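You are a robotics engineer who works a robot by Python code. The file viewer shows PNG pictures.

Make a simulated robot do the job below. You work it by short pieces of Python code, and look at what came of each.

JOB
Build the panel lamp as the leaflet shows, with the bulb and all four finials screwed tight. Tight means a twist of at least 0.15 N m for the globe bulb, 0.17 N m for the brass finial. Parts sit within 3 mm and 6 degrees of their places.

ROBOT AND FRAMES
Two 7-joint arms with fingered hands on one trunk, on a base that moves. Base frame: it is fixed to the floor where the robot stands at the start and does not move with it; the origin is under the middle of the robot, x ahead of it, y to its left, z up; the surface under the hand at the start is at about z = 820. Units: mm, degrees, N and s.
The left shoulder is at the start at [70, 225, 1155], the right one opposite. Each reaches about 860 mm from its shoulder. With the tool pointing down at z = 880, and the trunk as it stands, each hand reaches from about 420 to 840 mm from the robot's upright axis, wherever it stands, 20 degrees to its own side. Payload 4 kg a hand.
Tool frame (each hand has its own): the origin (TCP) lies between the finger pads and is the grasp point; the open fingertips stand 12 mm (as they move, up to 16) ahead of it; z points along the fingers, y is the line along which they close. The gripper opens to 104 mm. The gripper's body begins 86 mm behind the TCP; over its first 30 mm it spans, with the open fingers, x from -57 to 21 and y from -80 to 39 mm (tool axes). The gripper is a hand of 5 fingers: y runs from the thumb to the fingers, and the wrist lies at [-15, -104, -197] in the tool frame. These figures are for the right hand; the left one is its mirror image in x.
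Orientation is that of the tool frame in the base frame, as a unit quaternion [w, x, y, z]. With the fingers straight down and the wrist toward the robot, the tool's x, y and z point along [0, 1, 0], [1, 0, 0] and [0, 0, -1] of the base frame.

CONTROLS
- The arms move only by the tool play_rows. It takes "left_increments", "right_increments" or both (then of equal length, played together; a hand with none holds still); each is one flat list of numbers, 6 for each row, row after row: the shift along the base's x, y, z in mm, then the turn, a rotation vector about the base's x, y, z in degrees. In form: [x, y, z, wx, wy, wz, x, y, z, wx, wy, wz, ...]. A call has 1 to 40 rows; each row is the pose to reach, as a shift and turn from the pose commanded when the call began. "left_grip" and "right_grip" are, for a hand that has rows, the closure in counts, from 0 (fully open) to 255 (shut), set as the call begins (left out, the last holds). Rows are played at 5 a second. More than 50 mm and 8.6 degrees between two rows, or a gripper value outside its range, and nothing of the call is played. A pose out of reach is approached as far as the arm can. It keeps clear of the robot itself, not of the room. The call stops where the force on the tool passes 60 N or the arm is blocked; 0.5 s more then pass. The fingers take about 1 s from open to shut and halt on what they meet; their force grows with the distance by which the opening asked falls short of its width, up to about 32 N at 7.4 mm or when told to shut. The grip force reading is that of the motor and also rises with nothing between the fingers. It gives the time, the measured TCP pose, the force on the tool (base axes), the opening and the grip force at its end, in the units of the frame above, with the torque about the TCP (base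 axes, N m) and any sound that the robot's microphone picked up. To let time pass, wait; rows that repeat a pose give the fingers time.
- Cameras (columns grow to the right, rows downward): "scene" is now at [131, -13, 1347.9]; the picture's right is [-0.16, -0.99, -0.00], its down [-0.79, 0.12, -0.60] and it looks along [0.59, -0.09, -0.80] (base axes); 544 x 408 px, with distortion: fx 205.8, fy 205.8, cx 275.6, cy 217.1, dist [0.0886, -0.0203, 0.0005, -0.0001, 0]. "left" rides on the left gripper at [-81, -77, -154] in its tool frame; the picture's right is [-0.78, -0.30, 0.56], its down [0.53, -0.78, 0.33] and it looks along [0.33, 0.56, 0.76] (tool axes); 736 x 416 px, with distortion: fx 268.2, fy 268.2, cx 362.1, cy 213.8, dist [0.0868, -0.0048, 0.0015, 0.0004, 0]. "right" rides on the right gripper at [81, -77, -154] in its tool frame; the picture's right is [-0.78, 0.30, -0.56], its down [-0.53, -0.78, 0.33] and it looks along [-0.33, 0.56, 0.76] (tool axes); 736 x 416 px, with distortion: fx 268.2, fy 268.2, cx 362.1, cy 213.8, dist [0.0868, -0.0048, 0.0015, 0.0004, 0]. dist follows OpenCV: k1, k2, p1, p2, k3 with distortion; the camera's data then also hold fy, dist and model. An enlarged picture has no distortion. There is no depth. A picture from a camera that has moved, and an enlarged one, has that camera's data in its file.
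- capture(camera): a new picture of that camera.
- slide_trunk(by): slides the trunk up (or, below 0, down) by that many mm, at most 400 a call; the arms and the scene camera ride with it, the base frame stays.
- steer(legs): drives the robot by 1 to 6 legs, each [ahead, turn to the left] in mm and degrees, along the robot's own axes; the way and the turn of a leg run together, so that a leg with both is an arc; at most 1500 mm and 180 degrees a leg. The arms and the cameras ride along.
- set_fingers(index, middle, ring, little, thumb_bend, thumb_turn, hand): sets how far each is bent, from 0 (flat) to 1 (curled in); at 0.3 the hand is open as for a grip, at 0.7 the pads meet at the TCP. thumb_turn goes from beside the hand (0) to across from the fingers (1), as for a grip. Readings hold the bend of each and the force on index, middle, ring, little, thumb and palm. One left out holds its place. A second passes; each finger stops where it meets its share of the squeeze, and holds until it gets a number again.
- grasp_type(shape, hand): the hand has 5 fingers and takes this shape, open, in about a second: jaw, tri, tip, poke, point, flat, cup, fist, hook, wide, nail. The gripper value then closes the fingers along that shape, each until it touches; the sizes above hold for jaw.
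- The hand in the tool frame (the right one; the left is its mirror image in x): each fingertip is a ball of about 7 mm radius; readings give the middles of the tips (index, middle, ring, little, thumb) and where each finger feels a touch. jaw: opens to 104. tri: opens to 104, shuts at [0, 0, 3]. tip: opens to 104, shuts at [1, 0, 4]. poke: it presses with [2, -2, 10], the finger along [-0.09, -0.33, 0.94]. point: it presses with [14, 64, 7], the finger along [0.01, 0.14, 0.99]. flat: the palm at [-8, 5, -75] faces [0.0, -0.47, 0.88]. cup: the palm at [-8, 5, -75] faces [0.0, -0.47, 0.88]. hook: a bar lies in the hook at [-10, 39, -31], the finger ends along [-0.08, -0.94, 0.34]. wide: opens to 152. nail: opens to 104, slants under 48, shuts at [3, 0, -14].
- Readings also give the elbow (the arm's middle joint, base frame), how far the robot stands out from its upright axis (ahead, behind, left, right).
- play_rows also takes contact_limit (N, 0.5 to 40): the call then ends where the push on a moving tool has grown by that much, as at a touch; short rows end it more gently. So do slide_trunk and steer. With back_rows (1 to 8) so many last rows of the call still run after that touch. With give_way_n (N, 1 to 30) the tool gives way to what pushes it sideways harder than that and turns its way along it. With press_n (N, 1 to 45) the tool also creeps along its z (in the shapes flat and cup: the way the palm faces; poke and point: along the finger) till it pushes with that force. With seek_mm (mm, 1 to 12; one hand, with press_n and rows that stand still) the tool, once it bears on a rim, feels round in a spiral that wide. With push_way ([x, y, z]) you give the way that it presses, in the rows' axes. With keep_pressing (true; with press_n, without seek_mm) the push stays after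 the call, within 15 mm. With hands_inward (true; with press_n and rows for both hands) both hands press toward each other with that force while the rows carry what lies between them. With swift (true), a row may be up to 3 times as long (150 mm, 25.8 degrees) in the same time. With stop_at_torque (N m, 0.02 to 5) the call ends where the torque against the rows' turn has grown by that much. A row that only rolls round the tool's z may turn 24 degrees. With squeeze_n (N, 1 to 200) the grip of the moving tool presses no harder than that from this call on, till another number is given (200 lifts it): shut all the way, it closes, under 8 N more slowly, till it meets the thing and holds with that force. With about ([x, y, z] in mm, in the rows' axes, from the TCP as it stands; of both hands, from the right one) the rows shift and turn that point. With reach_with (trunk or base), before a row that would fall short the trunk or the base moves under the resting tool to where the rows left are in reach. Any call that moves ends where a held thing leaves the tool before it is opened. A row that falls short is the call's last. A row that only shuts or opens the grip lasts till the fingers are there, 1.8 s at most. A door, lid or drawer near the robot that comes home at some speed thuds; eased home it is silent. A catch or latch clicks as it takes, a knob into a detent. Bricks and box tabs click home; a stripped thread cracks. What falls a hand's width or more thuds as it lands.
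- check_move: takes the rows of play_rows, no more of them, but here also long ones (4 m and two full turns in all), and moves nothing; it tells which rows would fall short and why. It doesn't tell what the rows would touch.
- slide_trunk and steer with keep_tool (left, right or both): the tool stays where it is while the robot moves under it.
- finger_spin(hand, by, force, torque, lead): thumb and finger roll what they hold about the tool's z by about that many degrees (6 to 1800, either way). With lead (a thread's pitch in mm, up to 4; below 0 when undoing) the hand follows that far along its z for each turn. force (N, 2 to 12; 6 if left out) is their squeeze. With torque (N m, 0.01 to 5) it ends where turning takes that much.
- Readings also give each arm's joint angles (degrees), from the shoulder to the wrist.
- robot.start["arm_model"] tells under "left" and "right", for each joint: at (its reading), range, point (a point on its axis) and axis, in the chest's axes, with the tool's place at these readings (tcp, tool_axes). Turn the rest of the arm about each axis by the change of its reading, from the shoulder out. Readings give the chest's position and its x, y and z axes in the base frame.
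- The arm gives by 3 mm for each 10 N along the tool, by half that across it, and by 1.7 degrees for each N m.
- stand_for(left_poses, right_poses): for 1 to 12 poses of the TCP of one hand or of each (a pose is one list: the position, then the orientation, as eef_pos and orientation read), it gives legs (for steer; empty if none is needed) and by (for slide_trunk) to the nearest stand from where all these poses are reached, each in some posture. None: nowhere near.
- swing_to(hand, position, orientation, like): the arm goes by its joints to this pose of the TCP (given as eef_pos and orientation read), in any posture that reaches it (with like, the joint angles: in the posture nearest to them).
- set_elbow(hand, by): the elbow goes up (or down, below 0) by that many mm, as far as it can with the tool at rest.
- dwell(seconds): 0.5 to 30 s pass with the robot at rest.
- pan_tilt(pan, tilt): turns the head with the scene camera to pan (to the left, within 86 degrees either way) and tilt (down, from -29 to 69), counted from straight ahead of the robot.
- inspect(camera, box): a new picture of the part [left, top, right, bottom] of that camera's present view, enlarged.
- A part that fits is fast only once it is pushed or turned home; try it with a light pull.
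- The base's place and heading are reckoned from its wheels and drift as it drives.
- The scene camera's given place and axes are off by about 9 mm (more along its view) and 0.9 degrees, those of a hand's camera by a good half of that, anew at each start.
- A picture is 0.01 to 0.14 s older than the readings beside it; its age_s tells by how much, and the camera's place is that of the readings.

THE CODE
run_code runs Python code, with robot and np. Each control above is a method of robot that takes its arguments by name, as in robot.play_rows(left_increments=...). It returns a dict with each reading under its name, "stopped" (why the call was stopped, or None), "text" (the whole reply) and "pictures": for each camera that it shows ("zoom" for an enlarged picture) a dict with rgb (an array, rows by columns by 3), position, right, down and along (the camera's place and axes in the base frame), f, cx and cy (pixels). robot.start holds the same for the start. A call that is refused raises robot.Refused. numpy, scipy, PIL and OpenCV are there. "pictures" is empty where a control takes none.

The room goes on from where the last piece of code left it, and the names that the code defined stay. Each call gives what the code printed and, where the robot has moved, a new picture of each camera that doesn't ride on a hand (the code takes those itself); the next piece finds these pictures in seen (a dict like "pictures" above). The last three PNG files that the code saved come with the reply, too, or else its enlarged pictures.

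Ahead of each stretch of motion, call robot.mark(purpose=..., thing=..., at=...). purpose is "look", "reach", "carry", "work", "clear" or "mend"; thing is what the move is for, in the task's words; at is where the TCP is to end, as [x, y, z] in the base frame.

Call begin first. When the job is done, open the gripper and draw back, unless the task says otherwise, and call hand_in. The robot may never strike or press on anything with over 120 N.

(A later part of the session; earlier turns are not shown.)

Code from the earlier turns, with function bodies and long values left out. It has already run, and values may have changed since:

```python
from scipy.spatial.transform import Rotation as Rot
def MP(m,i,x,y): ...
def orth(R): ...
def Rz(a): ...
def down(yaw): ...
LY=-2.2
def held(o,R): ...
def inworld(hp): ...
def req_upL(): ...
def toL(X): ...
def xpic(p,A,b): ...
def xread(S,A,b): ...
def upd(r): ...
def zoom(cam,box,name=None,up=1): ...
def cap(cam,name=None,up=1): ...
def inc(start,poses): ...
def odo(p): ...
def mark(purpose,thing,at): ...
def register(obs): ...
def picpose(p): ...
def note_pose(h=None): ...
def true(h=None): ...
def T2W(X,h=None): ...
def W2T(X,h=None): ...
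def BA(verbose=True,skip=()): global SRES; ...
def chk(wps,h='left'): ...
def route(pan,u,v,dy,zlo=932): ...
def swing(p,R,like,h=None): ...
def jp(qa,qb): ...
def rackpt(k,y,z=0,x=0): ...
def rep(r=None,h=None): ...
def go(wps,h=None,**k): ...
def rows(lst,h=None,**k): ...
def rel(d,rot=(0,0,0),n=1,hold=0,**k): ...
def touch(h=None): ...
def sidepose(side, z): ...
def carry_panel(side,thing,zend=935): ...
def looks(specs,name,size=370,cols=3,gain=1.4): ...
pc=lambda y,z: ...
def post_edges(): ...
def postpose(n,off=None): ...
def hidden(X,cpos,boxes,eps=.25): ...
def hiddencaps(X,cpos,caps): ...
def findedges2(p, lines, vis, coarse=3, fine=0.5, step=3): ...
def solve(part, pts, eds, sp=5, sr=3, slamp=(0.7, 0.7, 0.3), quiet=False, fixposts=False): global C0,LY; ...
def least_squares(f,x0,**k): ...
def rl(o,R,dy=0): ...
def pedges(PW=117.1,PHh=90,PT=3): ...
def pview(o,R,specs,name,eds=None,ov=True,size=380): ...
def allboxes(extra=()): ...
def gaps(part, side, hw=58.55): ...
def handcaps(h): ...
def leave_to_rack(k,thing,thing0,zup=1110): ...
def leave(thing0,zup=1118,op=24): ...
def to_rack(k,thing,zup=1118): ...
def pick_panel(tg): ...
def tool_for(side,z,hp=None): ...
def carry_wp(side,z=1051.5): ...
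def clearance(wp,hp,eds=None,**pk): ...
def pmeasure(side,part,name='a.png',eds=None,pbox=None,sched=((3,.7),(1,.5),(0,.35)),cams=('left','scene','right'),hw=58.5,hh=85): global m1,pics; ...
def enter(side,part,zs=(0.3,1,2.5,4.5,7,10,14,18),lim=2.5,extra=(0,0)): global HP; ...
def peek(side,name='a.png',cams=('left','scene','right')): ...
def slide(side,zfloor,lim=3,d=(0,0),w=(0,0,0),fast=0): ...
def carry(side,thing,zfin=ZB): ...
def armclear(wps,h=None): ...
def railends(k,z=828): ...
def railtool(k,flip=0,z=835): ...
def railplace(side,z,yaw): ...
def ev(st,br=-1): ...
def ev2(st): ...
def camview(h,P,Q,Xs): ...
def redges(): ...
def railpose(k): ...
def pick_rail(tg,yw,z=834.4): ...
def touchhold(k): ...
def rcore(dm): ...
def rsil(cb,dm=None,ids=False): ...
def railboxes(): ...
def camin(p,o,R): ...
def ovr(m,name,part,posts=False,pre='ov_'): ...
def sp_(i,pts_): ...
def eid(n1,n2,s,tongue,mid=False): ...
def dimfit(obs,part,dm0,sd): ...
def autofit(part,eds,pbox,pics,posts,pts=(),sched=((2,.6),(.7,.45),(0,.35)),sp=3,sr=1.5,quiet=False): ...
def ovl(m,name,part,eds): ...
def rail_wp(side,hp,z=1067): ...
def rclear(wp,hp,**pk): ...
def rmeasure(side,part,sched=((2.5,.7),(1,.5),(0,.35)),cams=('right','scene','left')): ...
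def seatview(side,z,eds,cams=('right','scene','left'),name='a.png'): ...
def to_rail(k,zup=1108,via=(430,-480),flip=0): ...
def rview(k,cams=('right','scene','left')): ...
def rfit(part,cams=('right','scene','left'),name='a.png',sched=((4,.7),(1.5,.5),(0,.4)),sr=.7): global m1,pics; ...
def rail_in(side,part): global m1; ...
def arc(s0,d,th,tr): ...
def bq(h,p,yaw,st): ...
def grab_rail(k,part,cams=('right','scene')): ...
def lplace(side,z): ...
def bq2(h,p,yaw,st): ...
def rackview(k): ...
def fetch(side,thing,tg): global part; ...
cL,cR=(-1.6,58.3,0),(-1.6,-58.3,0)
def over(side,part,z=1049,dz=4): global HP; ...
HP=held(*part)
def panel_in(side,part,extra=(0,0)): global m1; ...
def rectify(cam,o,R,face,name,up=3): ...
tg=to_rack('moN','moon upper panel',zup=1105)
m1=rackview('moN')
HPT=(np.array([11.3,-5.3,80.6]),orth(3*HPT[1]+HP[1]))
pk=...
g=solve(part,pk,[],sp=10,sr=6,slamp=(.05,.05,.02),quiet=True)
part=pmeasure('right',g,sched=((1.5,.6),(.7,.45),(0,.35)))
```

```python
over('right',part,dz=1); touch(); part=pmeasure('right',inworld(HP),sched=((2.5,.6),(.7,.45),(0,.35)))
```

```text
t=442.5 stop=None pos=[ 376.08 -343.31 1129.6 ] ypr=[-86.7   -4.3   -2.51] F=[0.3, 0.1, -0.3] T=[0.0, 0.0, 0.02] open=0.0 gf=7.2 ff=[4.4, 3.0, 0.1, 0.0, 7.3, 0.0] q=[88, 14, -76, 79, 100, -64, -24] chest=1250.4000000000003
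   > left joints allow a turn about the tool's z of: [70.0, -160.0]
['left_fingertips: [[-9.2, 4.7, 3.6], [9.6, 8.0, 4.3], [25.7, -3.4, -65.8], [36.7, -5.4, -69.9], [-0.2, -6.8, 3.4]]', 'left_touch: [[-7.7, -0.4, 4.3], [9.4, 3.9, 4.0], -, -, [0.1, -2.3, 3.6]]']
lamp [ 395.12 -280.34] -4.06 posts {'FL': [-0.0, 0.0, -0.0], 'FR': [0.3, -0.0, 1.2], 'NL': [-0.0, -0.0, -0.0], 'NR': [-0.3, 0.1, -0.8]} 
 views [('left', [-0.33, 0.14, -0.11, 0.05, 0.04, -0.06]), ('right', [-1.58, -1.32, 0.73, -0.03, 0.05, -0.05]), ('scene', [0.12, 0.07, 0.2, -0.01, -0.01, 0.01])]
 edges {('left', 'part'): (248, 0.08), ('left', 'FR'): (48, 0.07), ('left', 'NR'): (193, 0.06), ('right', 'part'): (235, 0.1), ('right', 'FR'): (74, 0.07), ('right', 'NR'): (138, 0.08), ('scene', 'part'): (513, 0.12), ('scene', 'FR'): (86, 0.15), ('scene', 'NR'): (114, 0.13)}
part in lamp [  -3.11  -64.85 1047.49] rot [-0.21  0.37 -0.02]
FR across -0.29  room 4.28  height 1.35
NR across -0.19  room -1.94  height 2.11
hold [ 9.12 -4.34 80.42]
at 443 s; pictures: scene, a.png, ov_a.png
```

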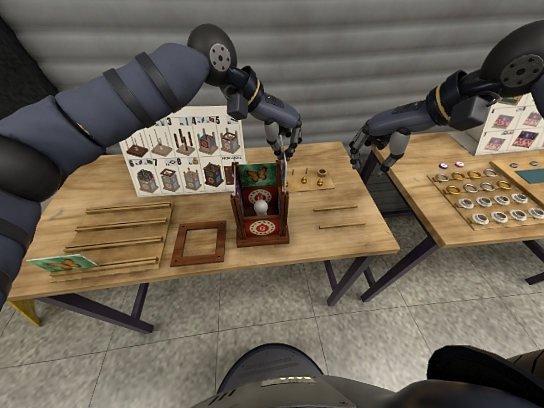

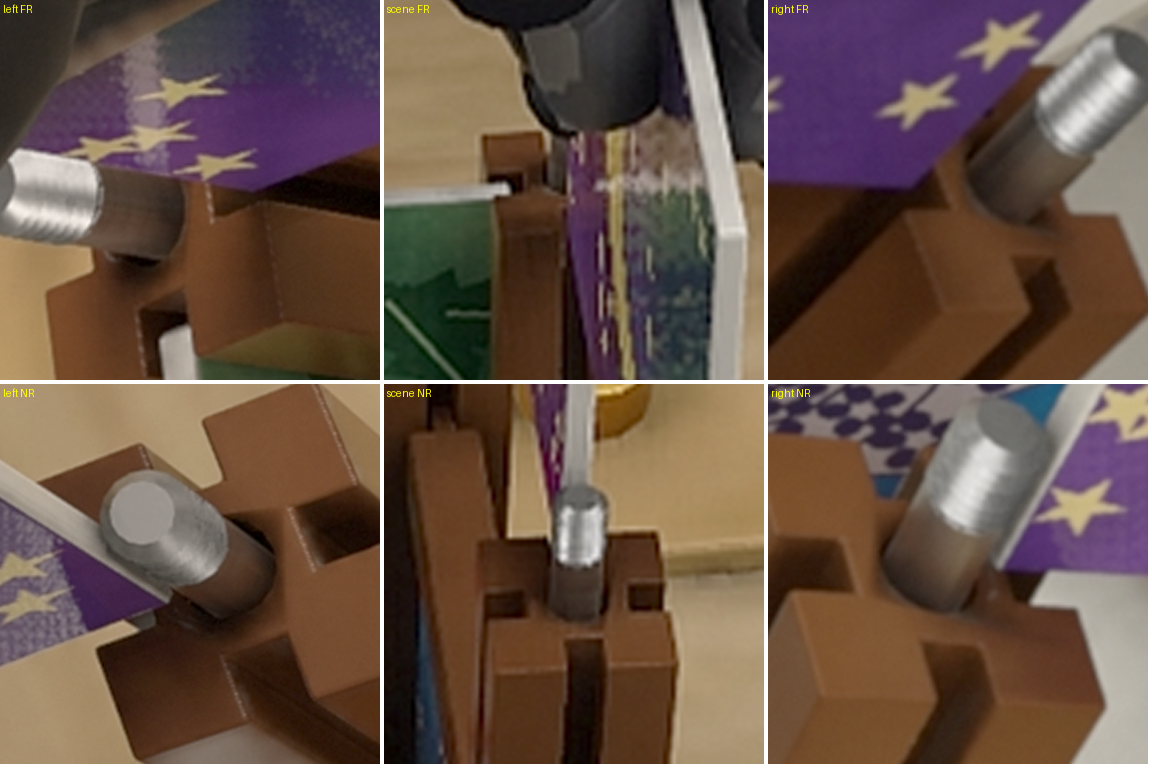

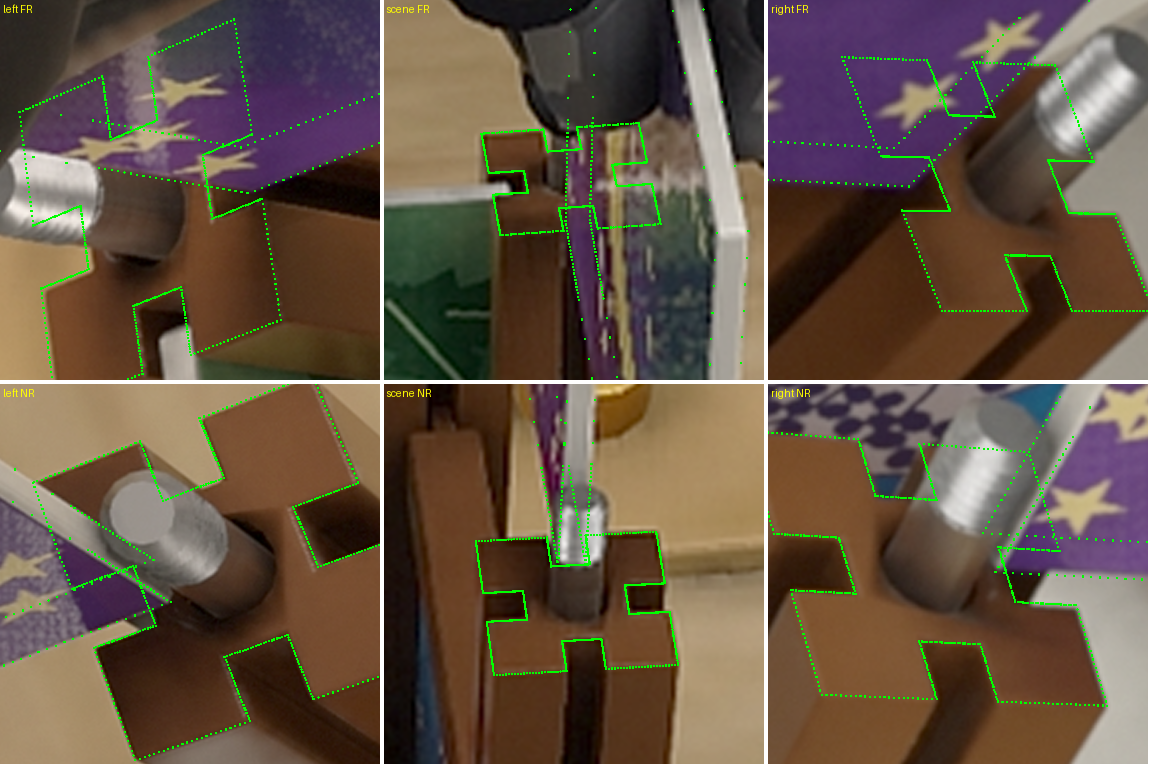

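```python
HP=held(*part); d=Rz(LY)@[2.8,-.2,.3]; rel(d,n=2,hold=1); part=pmeasure('right',inworld(HP),sched=((2,.6),(.7,.45),(0,.35)))
```

```text
t=443.4 stop=None pos=[ 378.47 -343.63 1128.2 ] ypr=[-86.7   -4.3   -2.51] F=[0.3, 0.7, -0.4] T=[-0.01, -0.02, -0.01] open=0.0 gf=7.3 ff=[4.0, 3.1, 0.0, 0.0, 7.2, 0.1] q=[88, 13, -76, 78, 100, -64, -25] chest=1250.4000000000003
   > left joints allow a turn about the tool's z of: [70.0, -160.0]
lamp [ 395.11 -280.42] -4.09 posts {'FL': [-0.0, 0.0, -0.0], 'FR': [0.3, -0.0, 1.0], 'NL': [-0.0, -0.0, -0.0], 'NR': [-0.3, 0.0, -0.8]} 
 views [('left', [0.52, 1.83, -0.13, 0.09, 0.01, 0.02]), ('right', [-1.76, -1.44, 0.79, -0.03, 0.06, -0.06]), ('scene', [0.08, -0.03, 0.16, -0.01, -0.01, 0.0])]
 edges {('left', 'part'): (263, 0.09), ('left', 'FR'): (48, 0.06), ('left', 'NR'): (200, 0.06), ('right', 'part'): (259, 0.1), ('right', 'FR'): (73, 0.08), ('right', 'NR'): (147, 0.09), ('scene', 'part'): (516, 0.11), ('scene', 'FR'): (91, 0.18), ('scene', 'NR'): (106, 0.1)}
part in lamp [   0.26  -64.94 1047.86] rot [-0.23  0.41  0.05]
FR across -0.23  room 0.91  height 1.68
NR across -0.07  room 1.43  height 2.52
hold [ 9.21 -4.26 80.59]
at 443 s; pictures: scene, a.png, ov_a.png
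```

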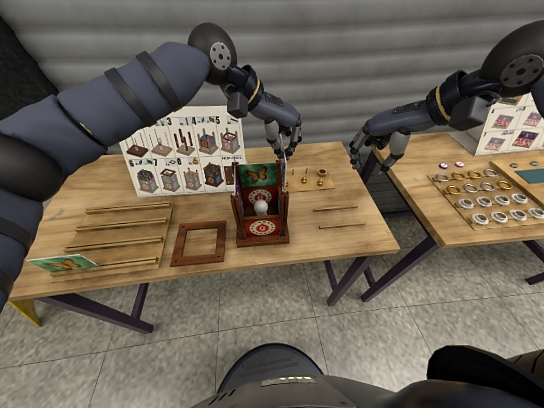

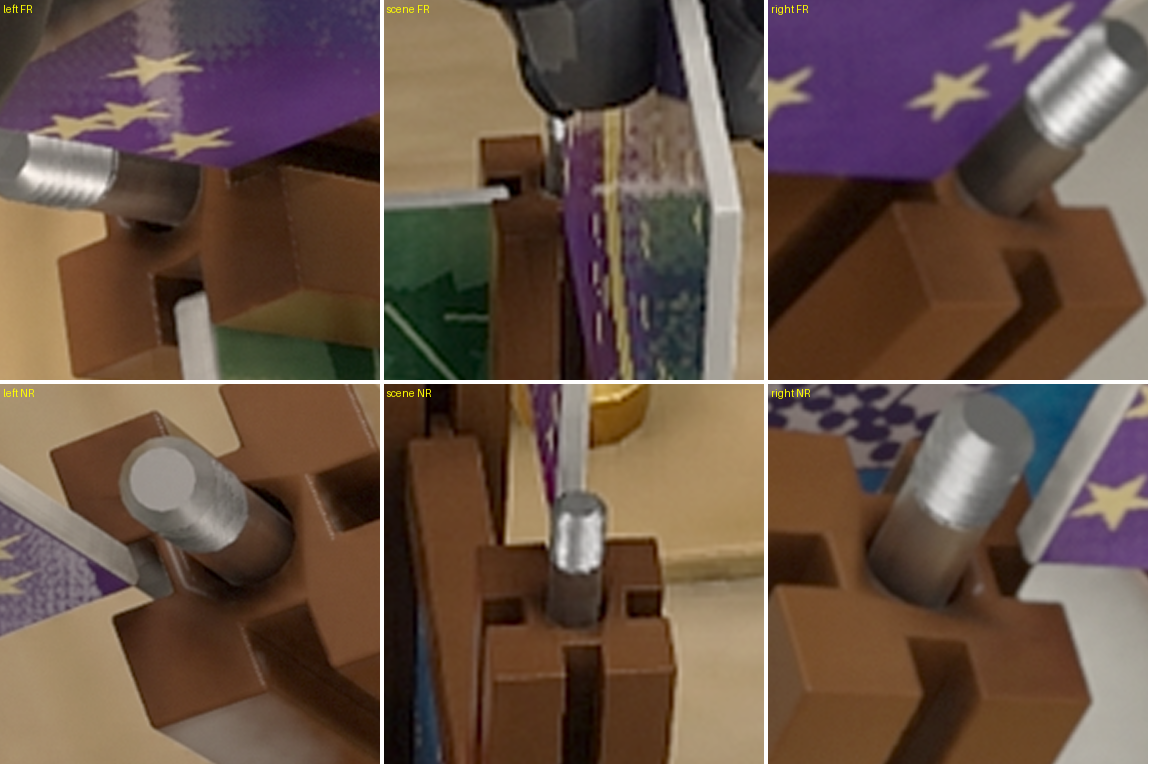

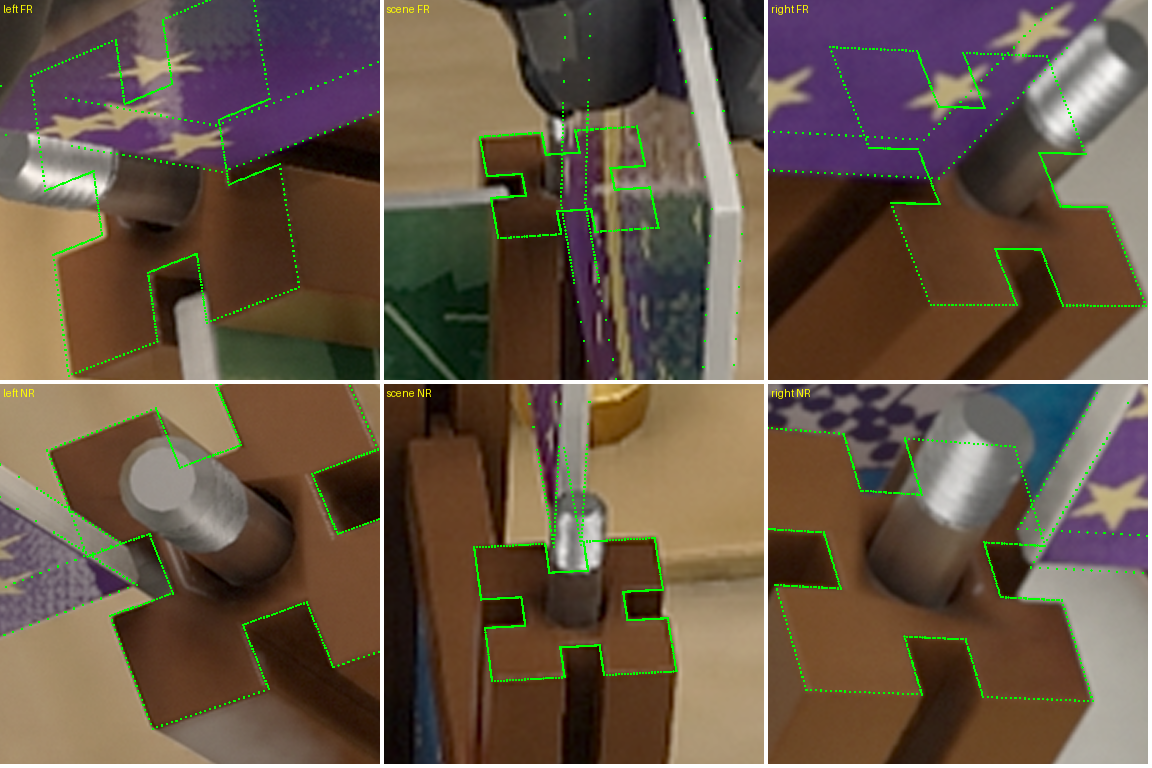

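```python
panel_in('right',part)
```

```text
FR across -0.23  room 0.91  height 1.68
NR across -0.07  room 1.43  height 2.52
shift [-0.27 -0.12  0.  ] yaw -0.08
t=445.5 stop=None pos=[ 378.48 -343.43 1111.4 ] ypr=[-86.7   -4.41  -2.51] F=[0.3, -0.2, -0.6] T=[0.0, 0.02, 0.0] open=0.0 gf=7.5 ff=[4.0, 3.3, 0.1, 0.0, 7.2, 0.0] q=[88, 14, -78, 78, 100, -62, -26] chest=1253.2000000000003
   > left joints allow a turn about the tool's z of: [70.0, -160.0]
part in lamp [   0.76  -65.16 1030.38] rot [-0.2   0.37  0.08]
['left_fingertips: [[-10.3, 4.7, 4.2], [9.6, 8.0, 4.3], [25.7, -3.4, -65.8], [36.7, -5.4, -69.9], [-0.2, -6.8, 3.4]]', 'left_touch: [[-8.5, -0.3, 3.8], [8.8, 2.9, 4.3], -, -, [-1.4, -1.9, 4.6]]']
t=449.7 stop=stopped in row 18 (left hand): the force on the tool changed by as much as was asked; the commanded pose now lies on the row's line, as far along as the tool got pos=[ 379.75 -345.55 1034.5 ] ypr=[-86.58  -4.3   -2.51] F=[0.1, -0.5, 1.9] T=[0.0, 0.04, -0.05] open=0.0 gf=7.3 ff=[4.1, 3.9, 0.0, 0.0, 7.9, 0.0] q=[80, 14, -80, 79, 95, -56, -28] chest=1253.1000000000001
   > left joints allow a turn about the tool's z of: [70.0, -170.0]
   > stopped in row 18 (left hand): the force on the tool changed by as much as was asked; the commanded pose now lies on the row's line, as far along as the tool got
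part in lamp [  1.26 -66.24 954.24] rot [-0.16  0.41  0.11]
at 450 s; pictures: scene, b.png, a.png
```

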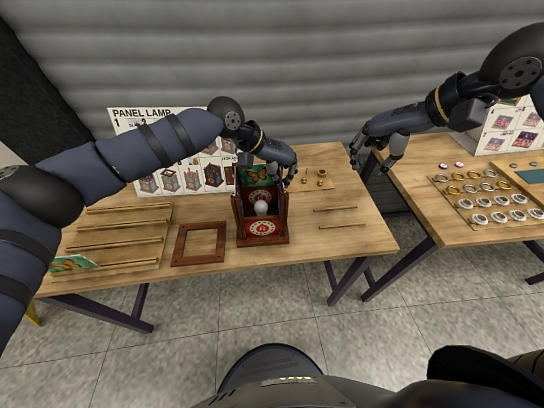

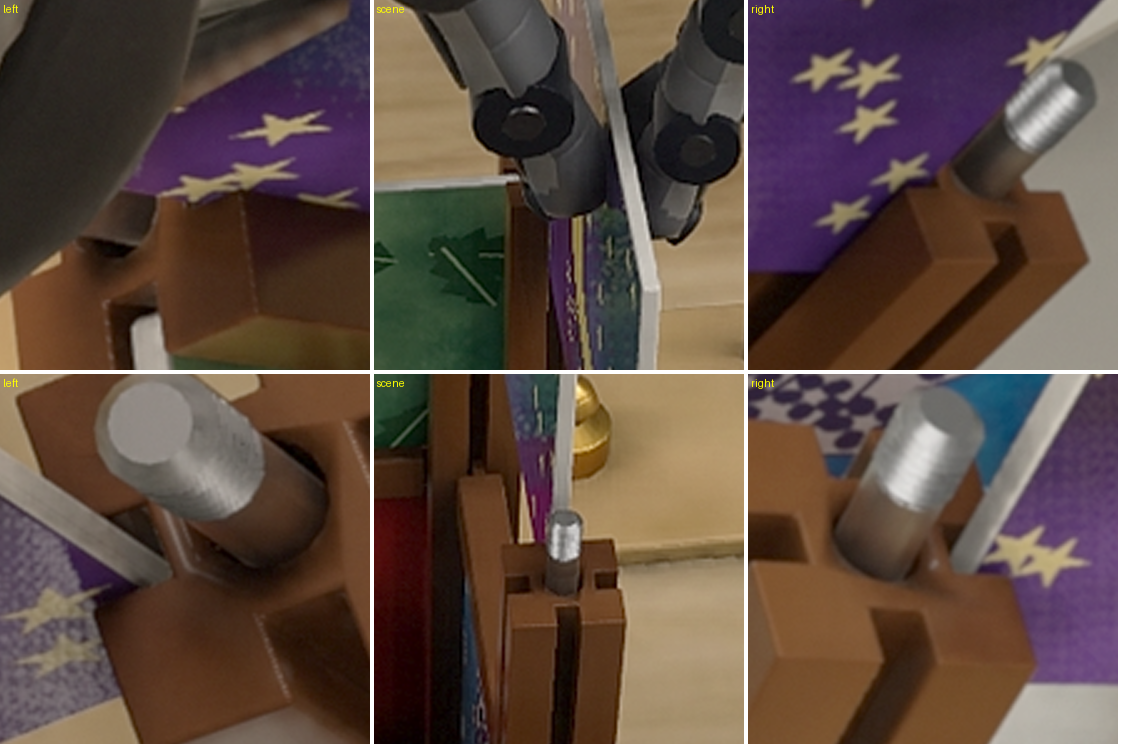

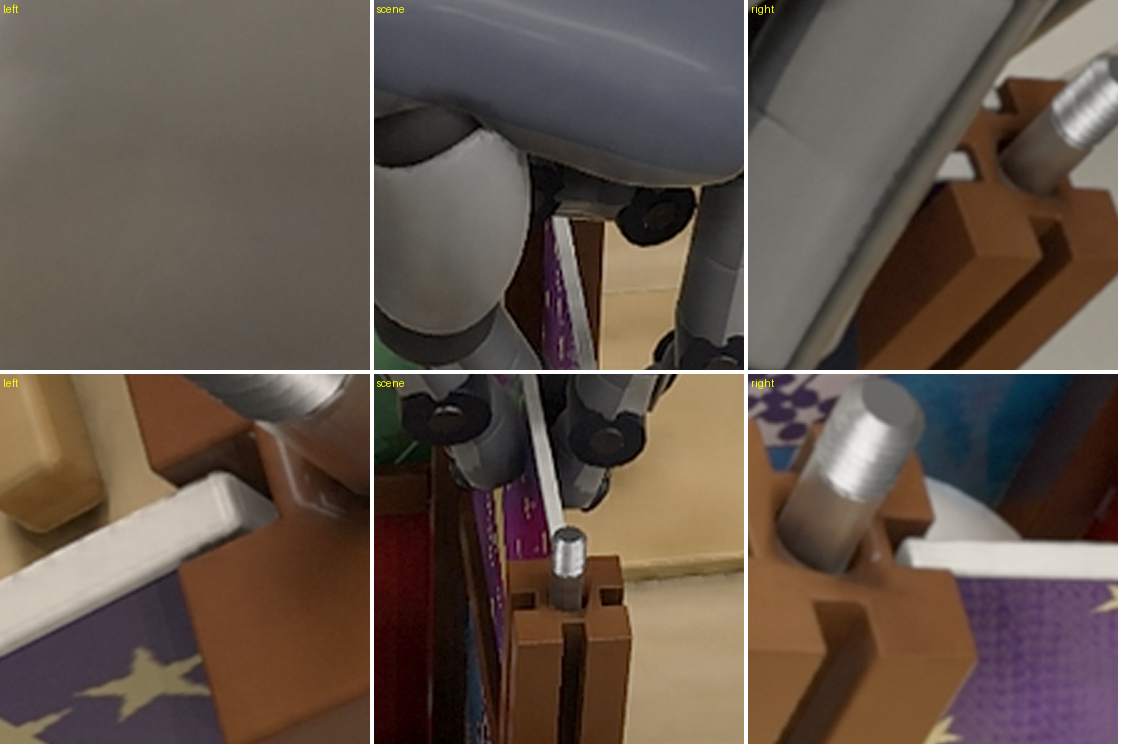

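```python
leave('moon upper panel',zup=1105); tg=to_rack('bfN','butterfly upper panel',zup=1105); m1=rackview('bfN'); print(true()[0]-tg)
```

```text
23 rows: every row is in reach
left fingertips at the last pose, as now bent (base frame): [[328.0, 251.0, 945.0], [329.0, 269.0, 946.0], [304.0, 285.0, 1007.0], [303.0, 297.0, 1013.0], [290.0, 261.0, 947.0]]
t=456.7 stop=None pos=[312.37 249.49 948.2 ] ypr=[-2.22  0.25  0.08] F=[-0.3, 0.2, -0.5] T=[-0.01, 0.01, 0.02] open=22.6 gf=0.1 ff=[0.0, 0.0, 0.1, 0.1, 0.0, 0.0] q=[69, 91, -89, 103, 74, -35, 18] chest=1252.9000000000003
   > left joints allow a turn about the tool's z of: [170.0, -160.0]
[-0.45 -1.07 38.5 ]
at 457 s; pictures: scene, a.png
```

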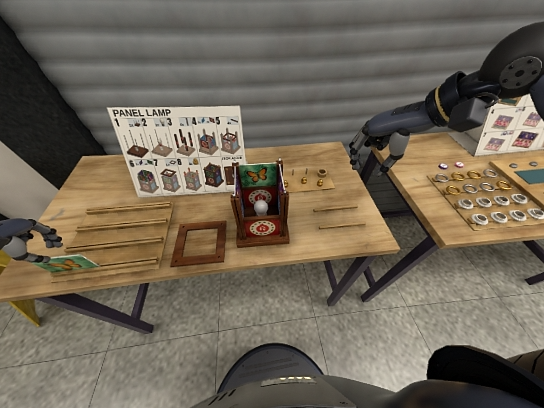

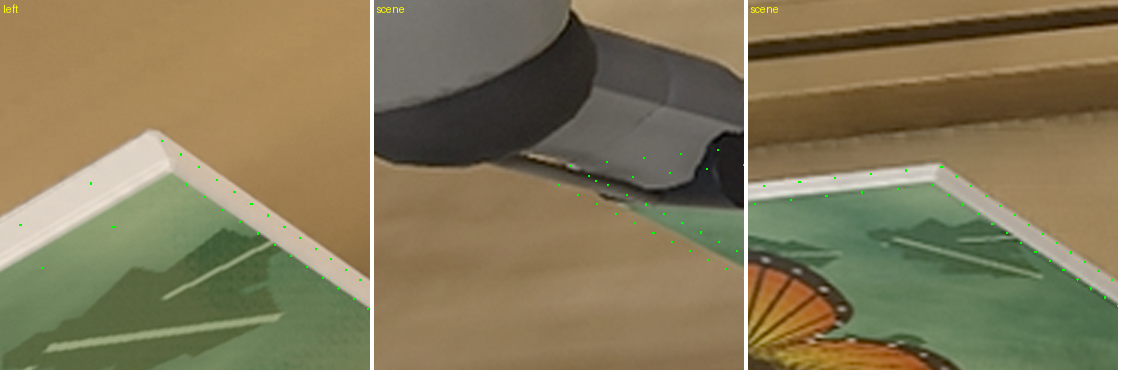

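```python
fetch('near','butterfly upper panel',tg+[.6,0,0])
```

```text
t=457.8 stop=None pos=[313.69 251.88 911.7 ] ypr=[-1.73  0.17  0.16] F=[0.0, -0.9, -1.2] T=[0.0, 0.03, -0.01] open=22.6 gf=0.1 ff=[0.0, 0.0, 0.1, 0.0, 0.0, 0.0] q=[66, 88, -91, 100, 70, -30, 22] chest=1252.9000000000003
   > left joints allow a turn about the tool's z of: [0.0, -160.0]
t=459.7 stop=None pos=[314.09 252.27 911.7 ] ypr=[-1.73  0.17  0.16] F=[-0.1, -0.3, 0.4] T=[-0.03, -0.01, -0.01] open=0.1 gf=7.7 ff=[4.0, 2.2, 0.0, 0.0, 6.0, 0.0] q=[66, 88, -91, 100, 70, -30, 22] chest=1252.9000000000003
   > left joints allow a turn about the tool's z of: [0.0, -160.0]
['left_fingertips: [[-8.8, 3.8, 3.6], [9.5, 5.6, 3.5], [25.7, -7.0, -62.1], [36.4, -8.8, -67.1], [-0.7, -9.3, 2.5]]', 'left_touch: [[-9.1, -0.8, 4.6], [9.0, -1.5, 3.4], -, -, [-0.1, -4.0, 2.9]]']
20 rows: every row is in reach
left fingertips at the last pose, as now bent (base frame): [[336.0, -288.0, 1143.0], [339.0, -270.0, 1145.0], [325.0, -253.0, 1209.0], [325.0, -242.0, 1214.0], [324.0, -277.0, 1144.0]]
24
t=464.3 stop=None pos=[ 330.05 -288.52 1146.5 ] ypr=[-5.95  0.41 -2.7 ] F=[0.8, -0.1, -0.9] T=[-0.04, -0.02, -0.01] open=0.1 gf=6.5 ff=[3.3, 2.6, 0.0, 0.1, 5.9, 0.0] q=[95, 14, -80, 108, 58, -97, 84] chest=1256.8000000000002
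   > left joints allow a turn about the tool's z of: [200.0, -120.0]
['left_fingertips: [[-8.8, 3.8, 3.6], [8.5, 4.7, 3.6], [25.6, -4.9, -65.1], [37.3, -5.7, -71.3], [-0.7, -9.3, 2.5]]', 'left_touch: [[-9.5, -1.0, 4.4], [9.5, 0.2, 4.4], -, -, [-1.1, -3.0, 3.3]]']
lamp [ 395.34 -280.65] -4.22 posts {'FL': [-0.0, 0.0, -0.0], 'FR': [0.0, -0.0, 0.4], 'NL': [-0.0, -0.0, -0.4], 'NR': [0.1, 0.0, -0.7]} 
 views [('left', [0.08, 0.15, -0.75, 0.09, 0.06, -0.02]), ('right', [-0.59, -0.94, 0.01, -0.01, 0.04, -0.01]), ('scene', [0.02, 0.05, 0.28, -0.01, -0.01, 0.0])]
 edges {('left', 'part'): (143, 0.17), ('left', 'NL'): (117, 0.06), ('left', 'NR'): (170, 0.07), ('right', 'part'): (80, 0.25), ('right', 'NL'): (145, 0.06), ('right', 'NR'): (136, 0.09), ('scene', 'part'): (303, 0.13), ('scene', 'NL'): (74, 0.11), ('scene', 'NR'): (60, 0.13)}
part in lamp [ -67.26   -0.99 1062.97] rot [-0.09  2.13 -3.48]
NL across 1.37  room 1.97  height 17.05
NR across -5.94  room 0.02  height 17.36
hold [10.64 -7.81 82.96]
at 464 s; pictures: scene, a.png, ov_a.png
```

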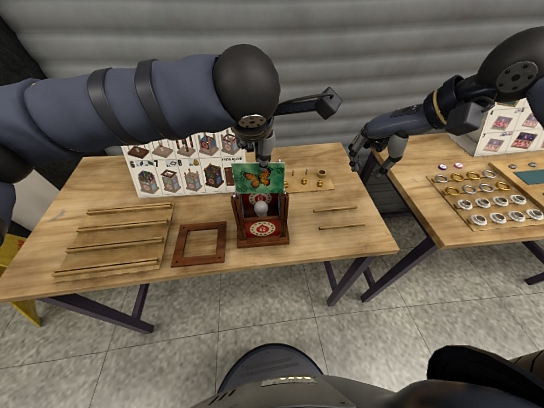

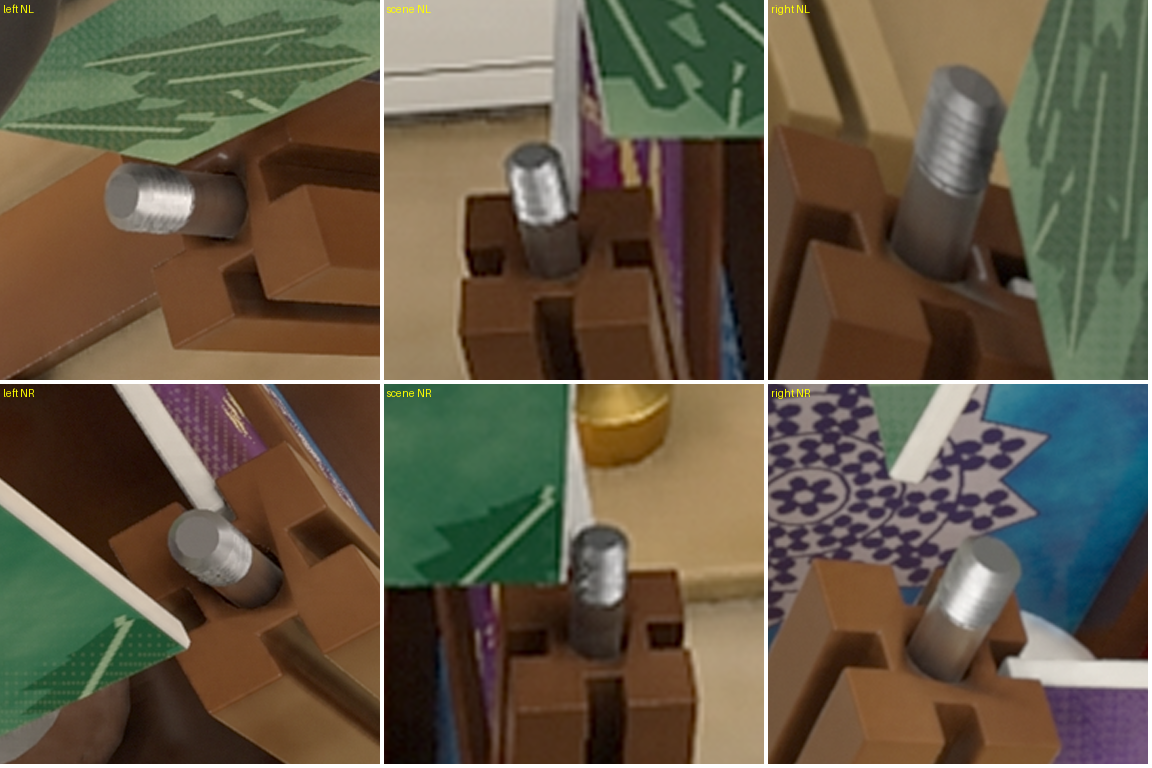

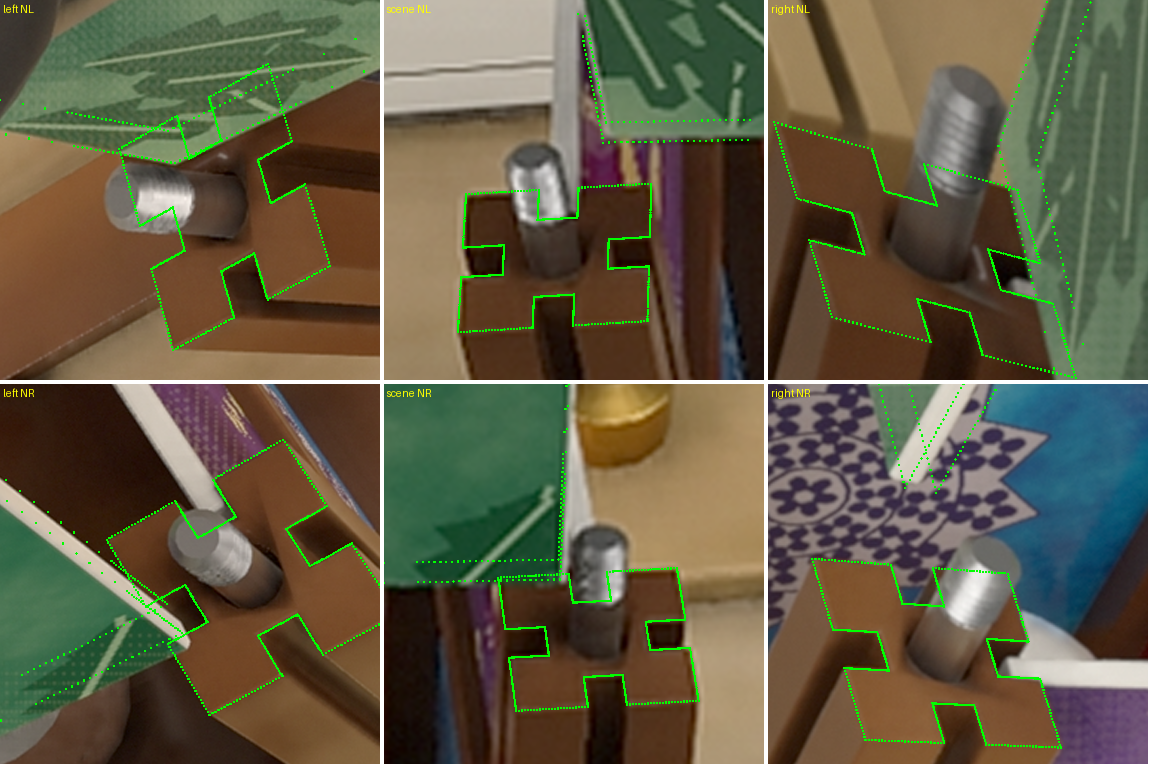

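```python
pk=[('part',cL,MP(m1,0,176,163)),('part',cL,MP(m1,1,607,138)),('part',cL,MP(m1,2,1000,153)),('part',cR,MP(m1,3,186,647)),('part',cR,MP(m1,4,561,583)),('part',cR,MP(m1,5,891,477))]
g=solve(part,pk,[],sp=10,sr=3,slamp=(.05,.05,.02),quiet=True); rl(*g)
part=pmeasure('near',g,name='b.png',sched=((1.5,.6),(.7,.45),(0,.35)))
if np.linalg.norm(part[0]-g[0])<2.5:
    over('near',part,z=1049.5,dz=0); touch(); part=pmeasure('near',inworld(HP),sched=((2.5,.6),(.7,.45),(0,.35)))
```

```text
part in lamp [ -68.16   -1.13 1063.78] rot [-0.57  2.14 -4.33]
lamp [ 395.57 -280.71] -4.24 posts {'FL': [-0.0, 0.0, -0.0], 'FR': [0.0, -0.0, 0.1], 'NL': [-0.1, -0.0, -0.4], 'NR': [0.1, 0.0, -0.6]} 
 views [('left', [0.03, 0.46, -0.66, -0.07, -0.1, -0.02]), ('right', [-0.24, -1.07, -0.07, -0.0, -0.02, 0.05]), ('scene', [0.01, 0.04, 0.51, -0.01, -0.01, 0.0])]
 edges {('left', 'part'): (260, 0.11), ('left', 'NL'): (123, 0.07), ('left', 'NR'): (186, 0.06), ('right', 'part'): (223, 0.05), ('right', 'NL'): (166, 0.05), ('right', 'NR'): (140, 0.08), ('scene', 'part'): (470, 0.13), ('scene', 'NL'): (78, 0.15), ('scene', 'NR'): (78, 0.12)}
part in lamp [ -68.27   -1.   1063.69] rot [-0.21  2.45 -4.22]
NL across 1.17  room 2.04  height 17.62
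NR across -7.75  room 0.04  height 18.24
hold [10.49 -8.71 82.24]
t=465.3 stop=None pos=[ 330.65 -288.13 1131.4 ] ypr=[-1.73  0.62 -5.45] F=[-0.7, 0.5, -1.1] T=[-0.04, -0.01, 0.02] open=0.1 gf=6.7 ff=[3.3, 2.6, 0.1, 0.0, 6.0, 0.0] q=[94, 13, -83, 109, 54, -99, 89] chest=1256.8000000000002
   > left joints allow a turn about the tool's z of: [230.0, -110.0]
['left_fingertips: [[-8.8, 3.8, 3.6], [8.5, 4.7, 3.6], [25.6, -4.9, -65.1], [37.3, -5.7, -71.3], [-0.7, -9.3, 2.5]]', 'left_touch: [[-9.1, -0.7, 4.6], [8.3, -0.4, 3.6], -, -, [-0.9, -2.9, 3.0]]']
lamp [ 395.49 -280.75] -4.24 posts {'FL': [-0.0, 0.0, -0.0], 'FR': [0.0, -0.0, 0.0], 'NL': [-0.1, -0.1, -0.4], 'NR': [0.1, 0.1, -0.5]} 
 views [('left', [-0.09, 1.29, -0.32, -0.05, -0.07, -0.03]), ('right', [-0.34, -0.95, -0.21, -0.01, -0.04, 0.05]), ('scene', [0.03, -0.02, 0.44, -0.01, -0.01, -0.0])]
 edges {('left', 'part'): (259, 0.09), ('left', 'NL'): (78, 0.05), ('left', 'NR'): (186, 0.04), ('right', 'part'): (226, 0.04), ('right', 'NL'): (124, 0.06), ('right', 'NR'): (136, 0.08), ('scene', 'part'): (421, 0.11), ('scene', 'NL'): (113, 0.1), ('scene', 'NR'): (78, 0.12)}
part in lamp [ -64.64   -0.66 1050.02] rot [-0.09 -0.12 -0.05]
NL across 0.57  room 1.49  height 4.17
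NR across 0.16  room 0.17  height 4.35
hold [10.44 -9.12 81.89]
at 465 s; pictures: scene, ov_b.png, a.png, ov_a.png
```

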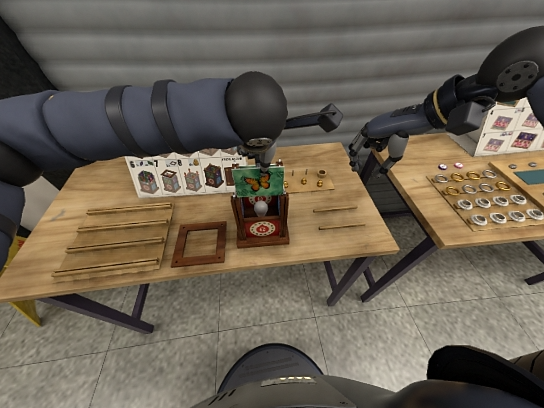

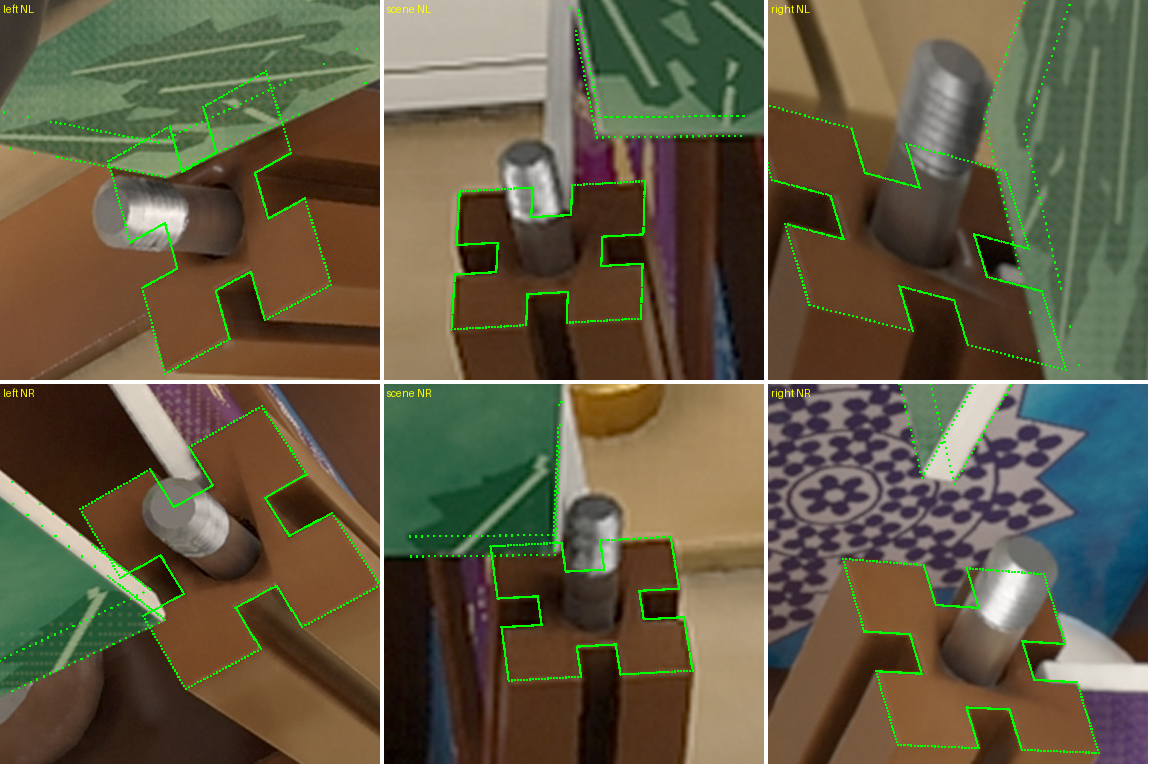

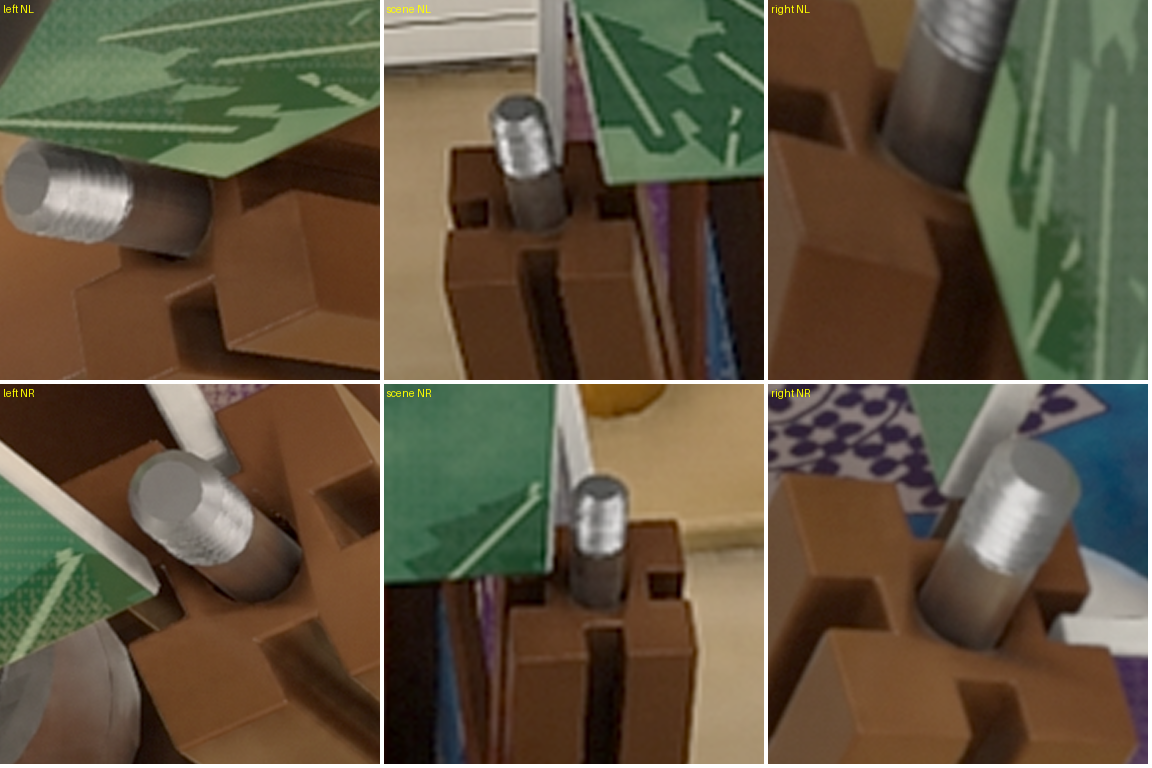

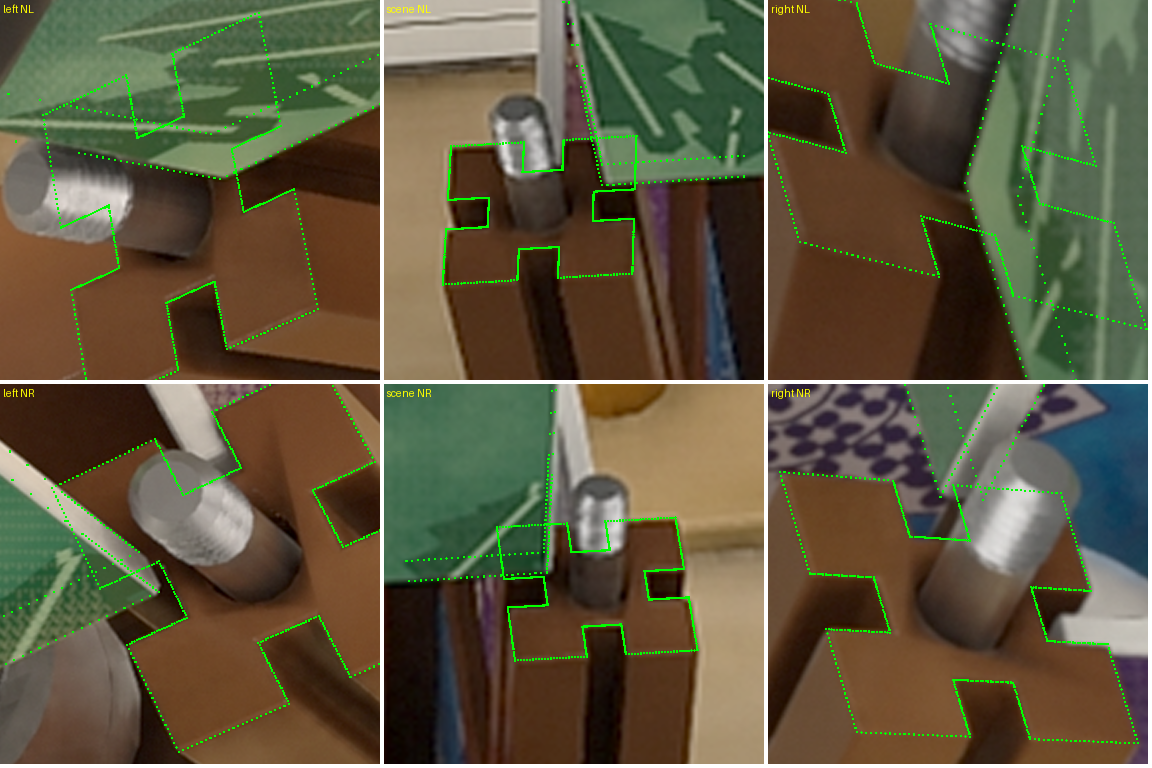

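```python
panel_in('near',part)
```

```text
NL across 0.57  room 1.49  height 4.17
NR across 0.16  room 0.17  height 4.35
shift [-0.28  0.69  0.  ] yaw 0.2
t=467.3 stop=None pos=[ 330.37 -286.63 1114.  ] ypr=[-1.73  0.62 -5.45] F=[0.6, 1.0, -0.5] T=[0.03, -0.03, 0.02] open=0.1 gf=6.9 ff=[3.2, 2.5, 0.1, 0.0, 5.9, 0.0] q=[92, 13, -84, 110, 52, -98, 90] chest=1256.8000000000002
   > left joints allow a turn about the tool's z of: [230.0, -100.0]
part in lamp [ -65.83    0.31 1032.19] rot [-0.05 -0.01 -0.  ]
['left_fingertips: [[-8.8, 3.8, 3.6], [8.5, 4.7, 3.6], [25.6, -4.9, -65.1], [37.3, -5.7, -71.3], [-0.7, -9.3, 2.5]]', 'left_touch: [[-9.3, -0.5, 4.1], [9.1, 0.3, 3.9], -, -, [-0.7, -3.2, 2.9]]']
t=471.8 stop=stopped in row 19 (left hand): the force on the tool changed by as much as was asked; the commanded pose now lies on the row's line, as far along as the tool got pos=[ 332.26 -286.85 1037.  ] ypr=[-1.73  0.62 -5.45] F=[-0.2, 0.0, 0.8] T=[0.02, -0.04, 0.03] open=0.1 gf=7.0 ff=[3.3, 2.9, 0.0, 0.0, 6.3, 0.1] q=[85, 13, -91, 110, 42, -94, 94] chest=1258.4000000000003
   > left joints allow a turn about the tool's z of: [240.0, -90.0]
   > stopped in row 19 (left hand): the force on the tool changed by as much as was asked; the commanded pose now lies on the row's line, as far along as the tool got
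part in lamp [-64.49   0.52 954.93] rot [-0.02  0.01 -0.04]
at 472 s; pictures: scene, b.png, a.png
```

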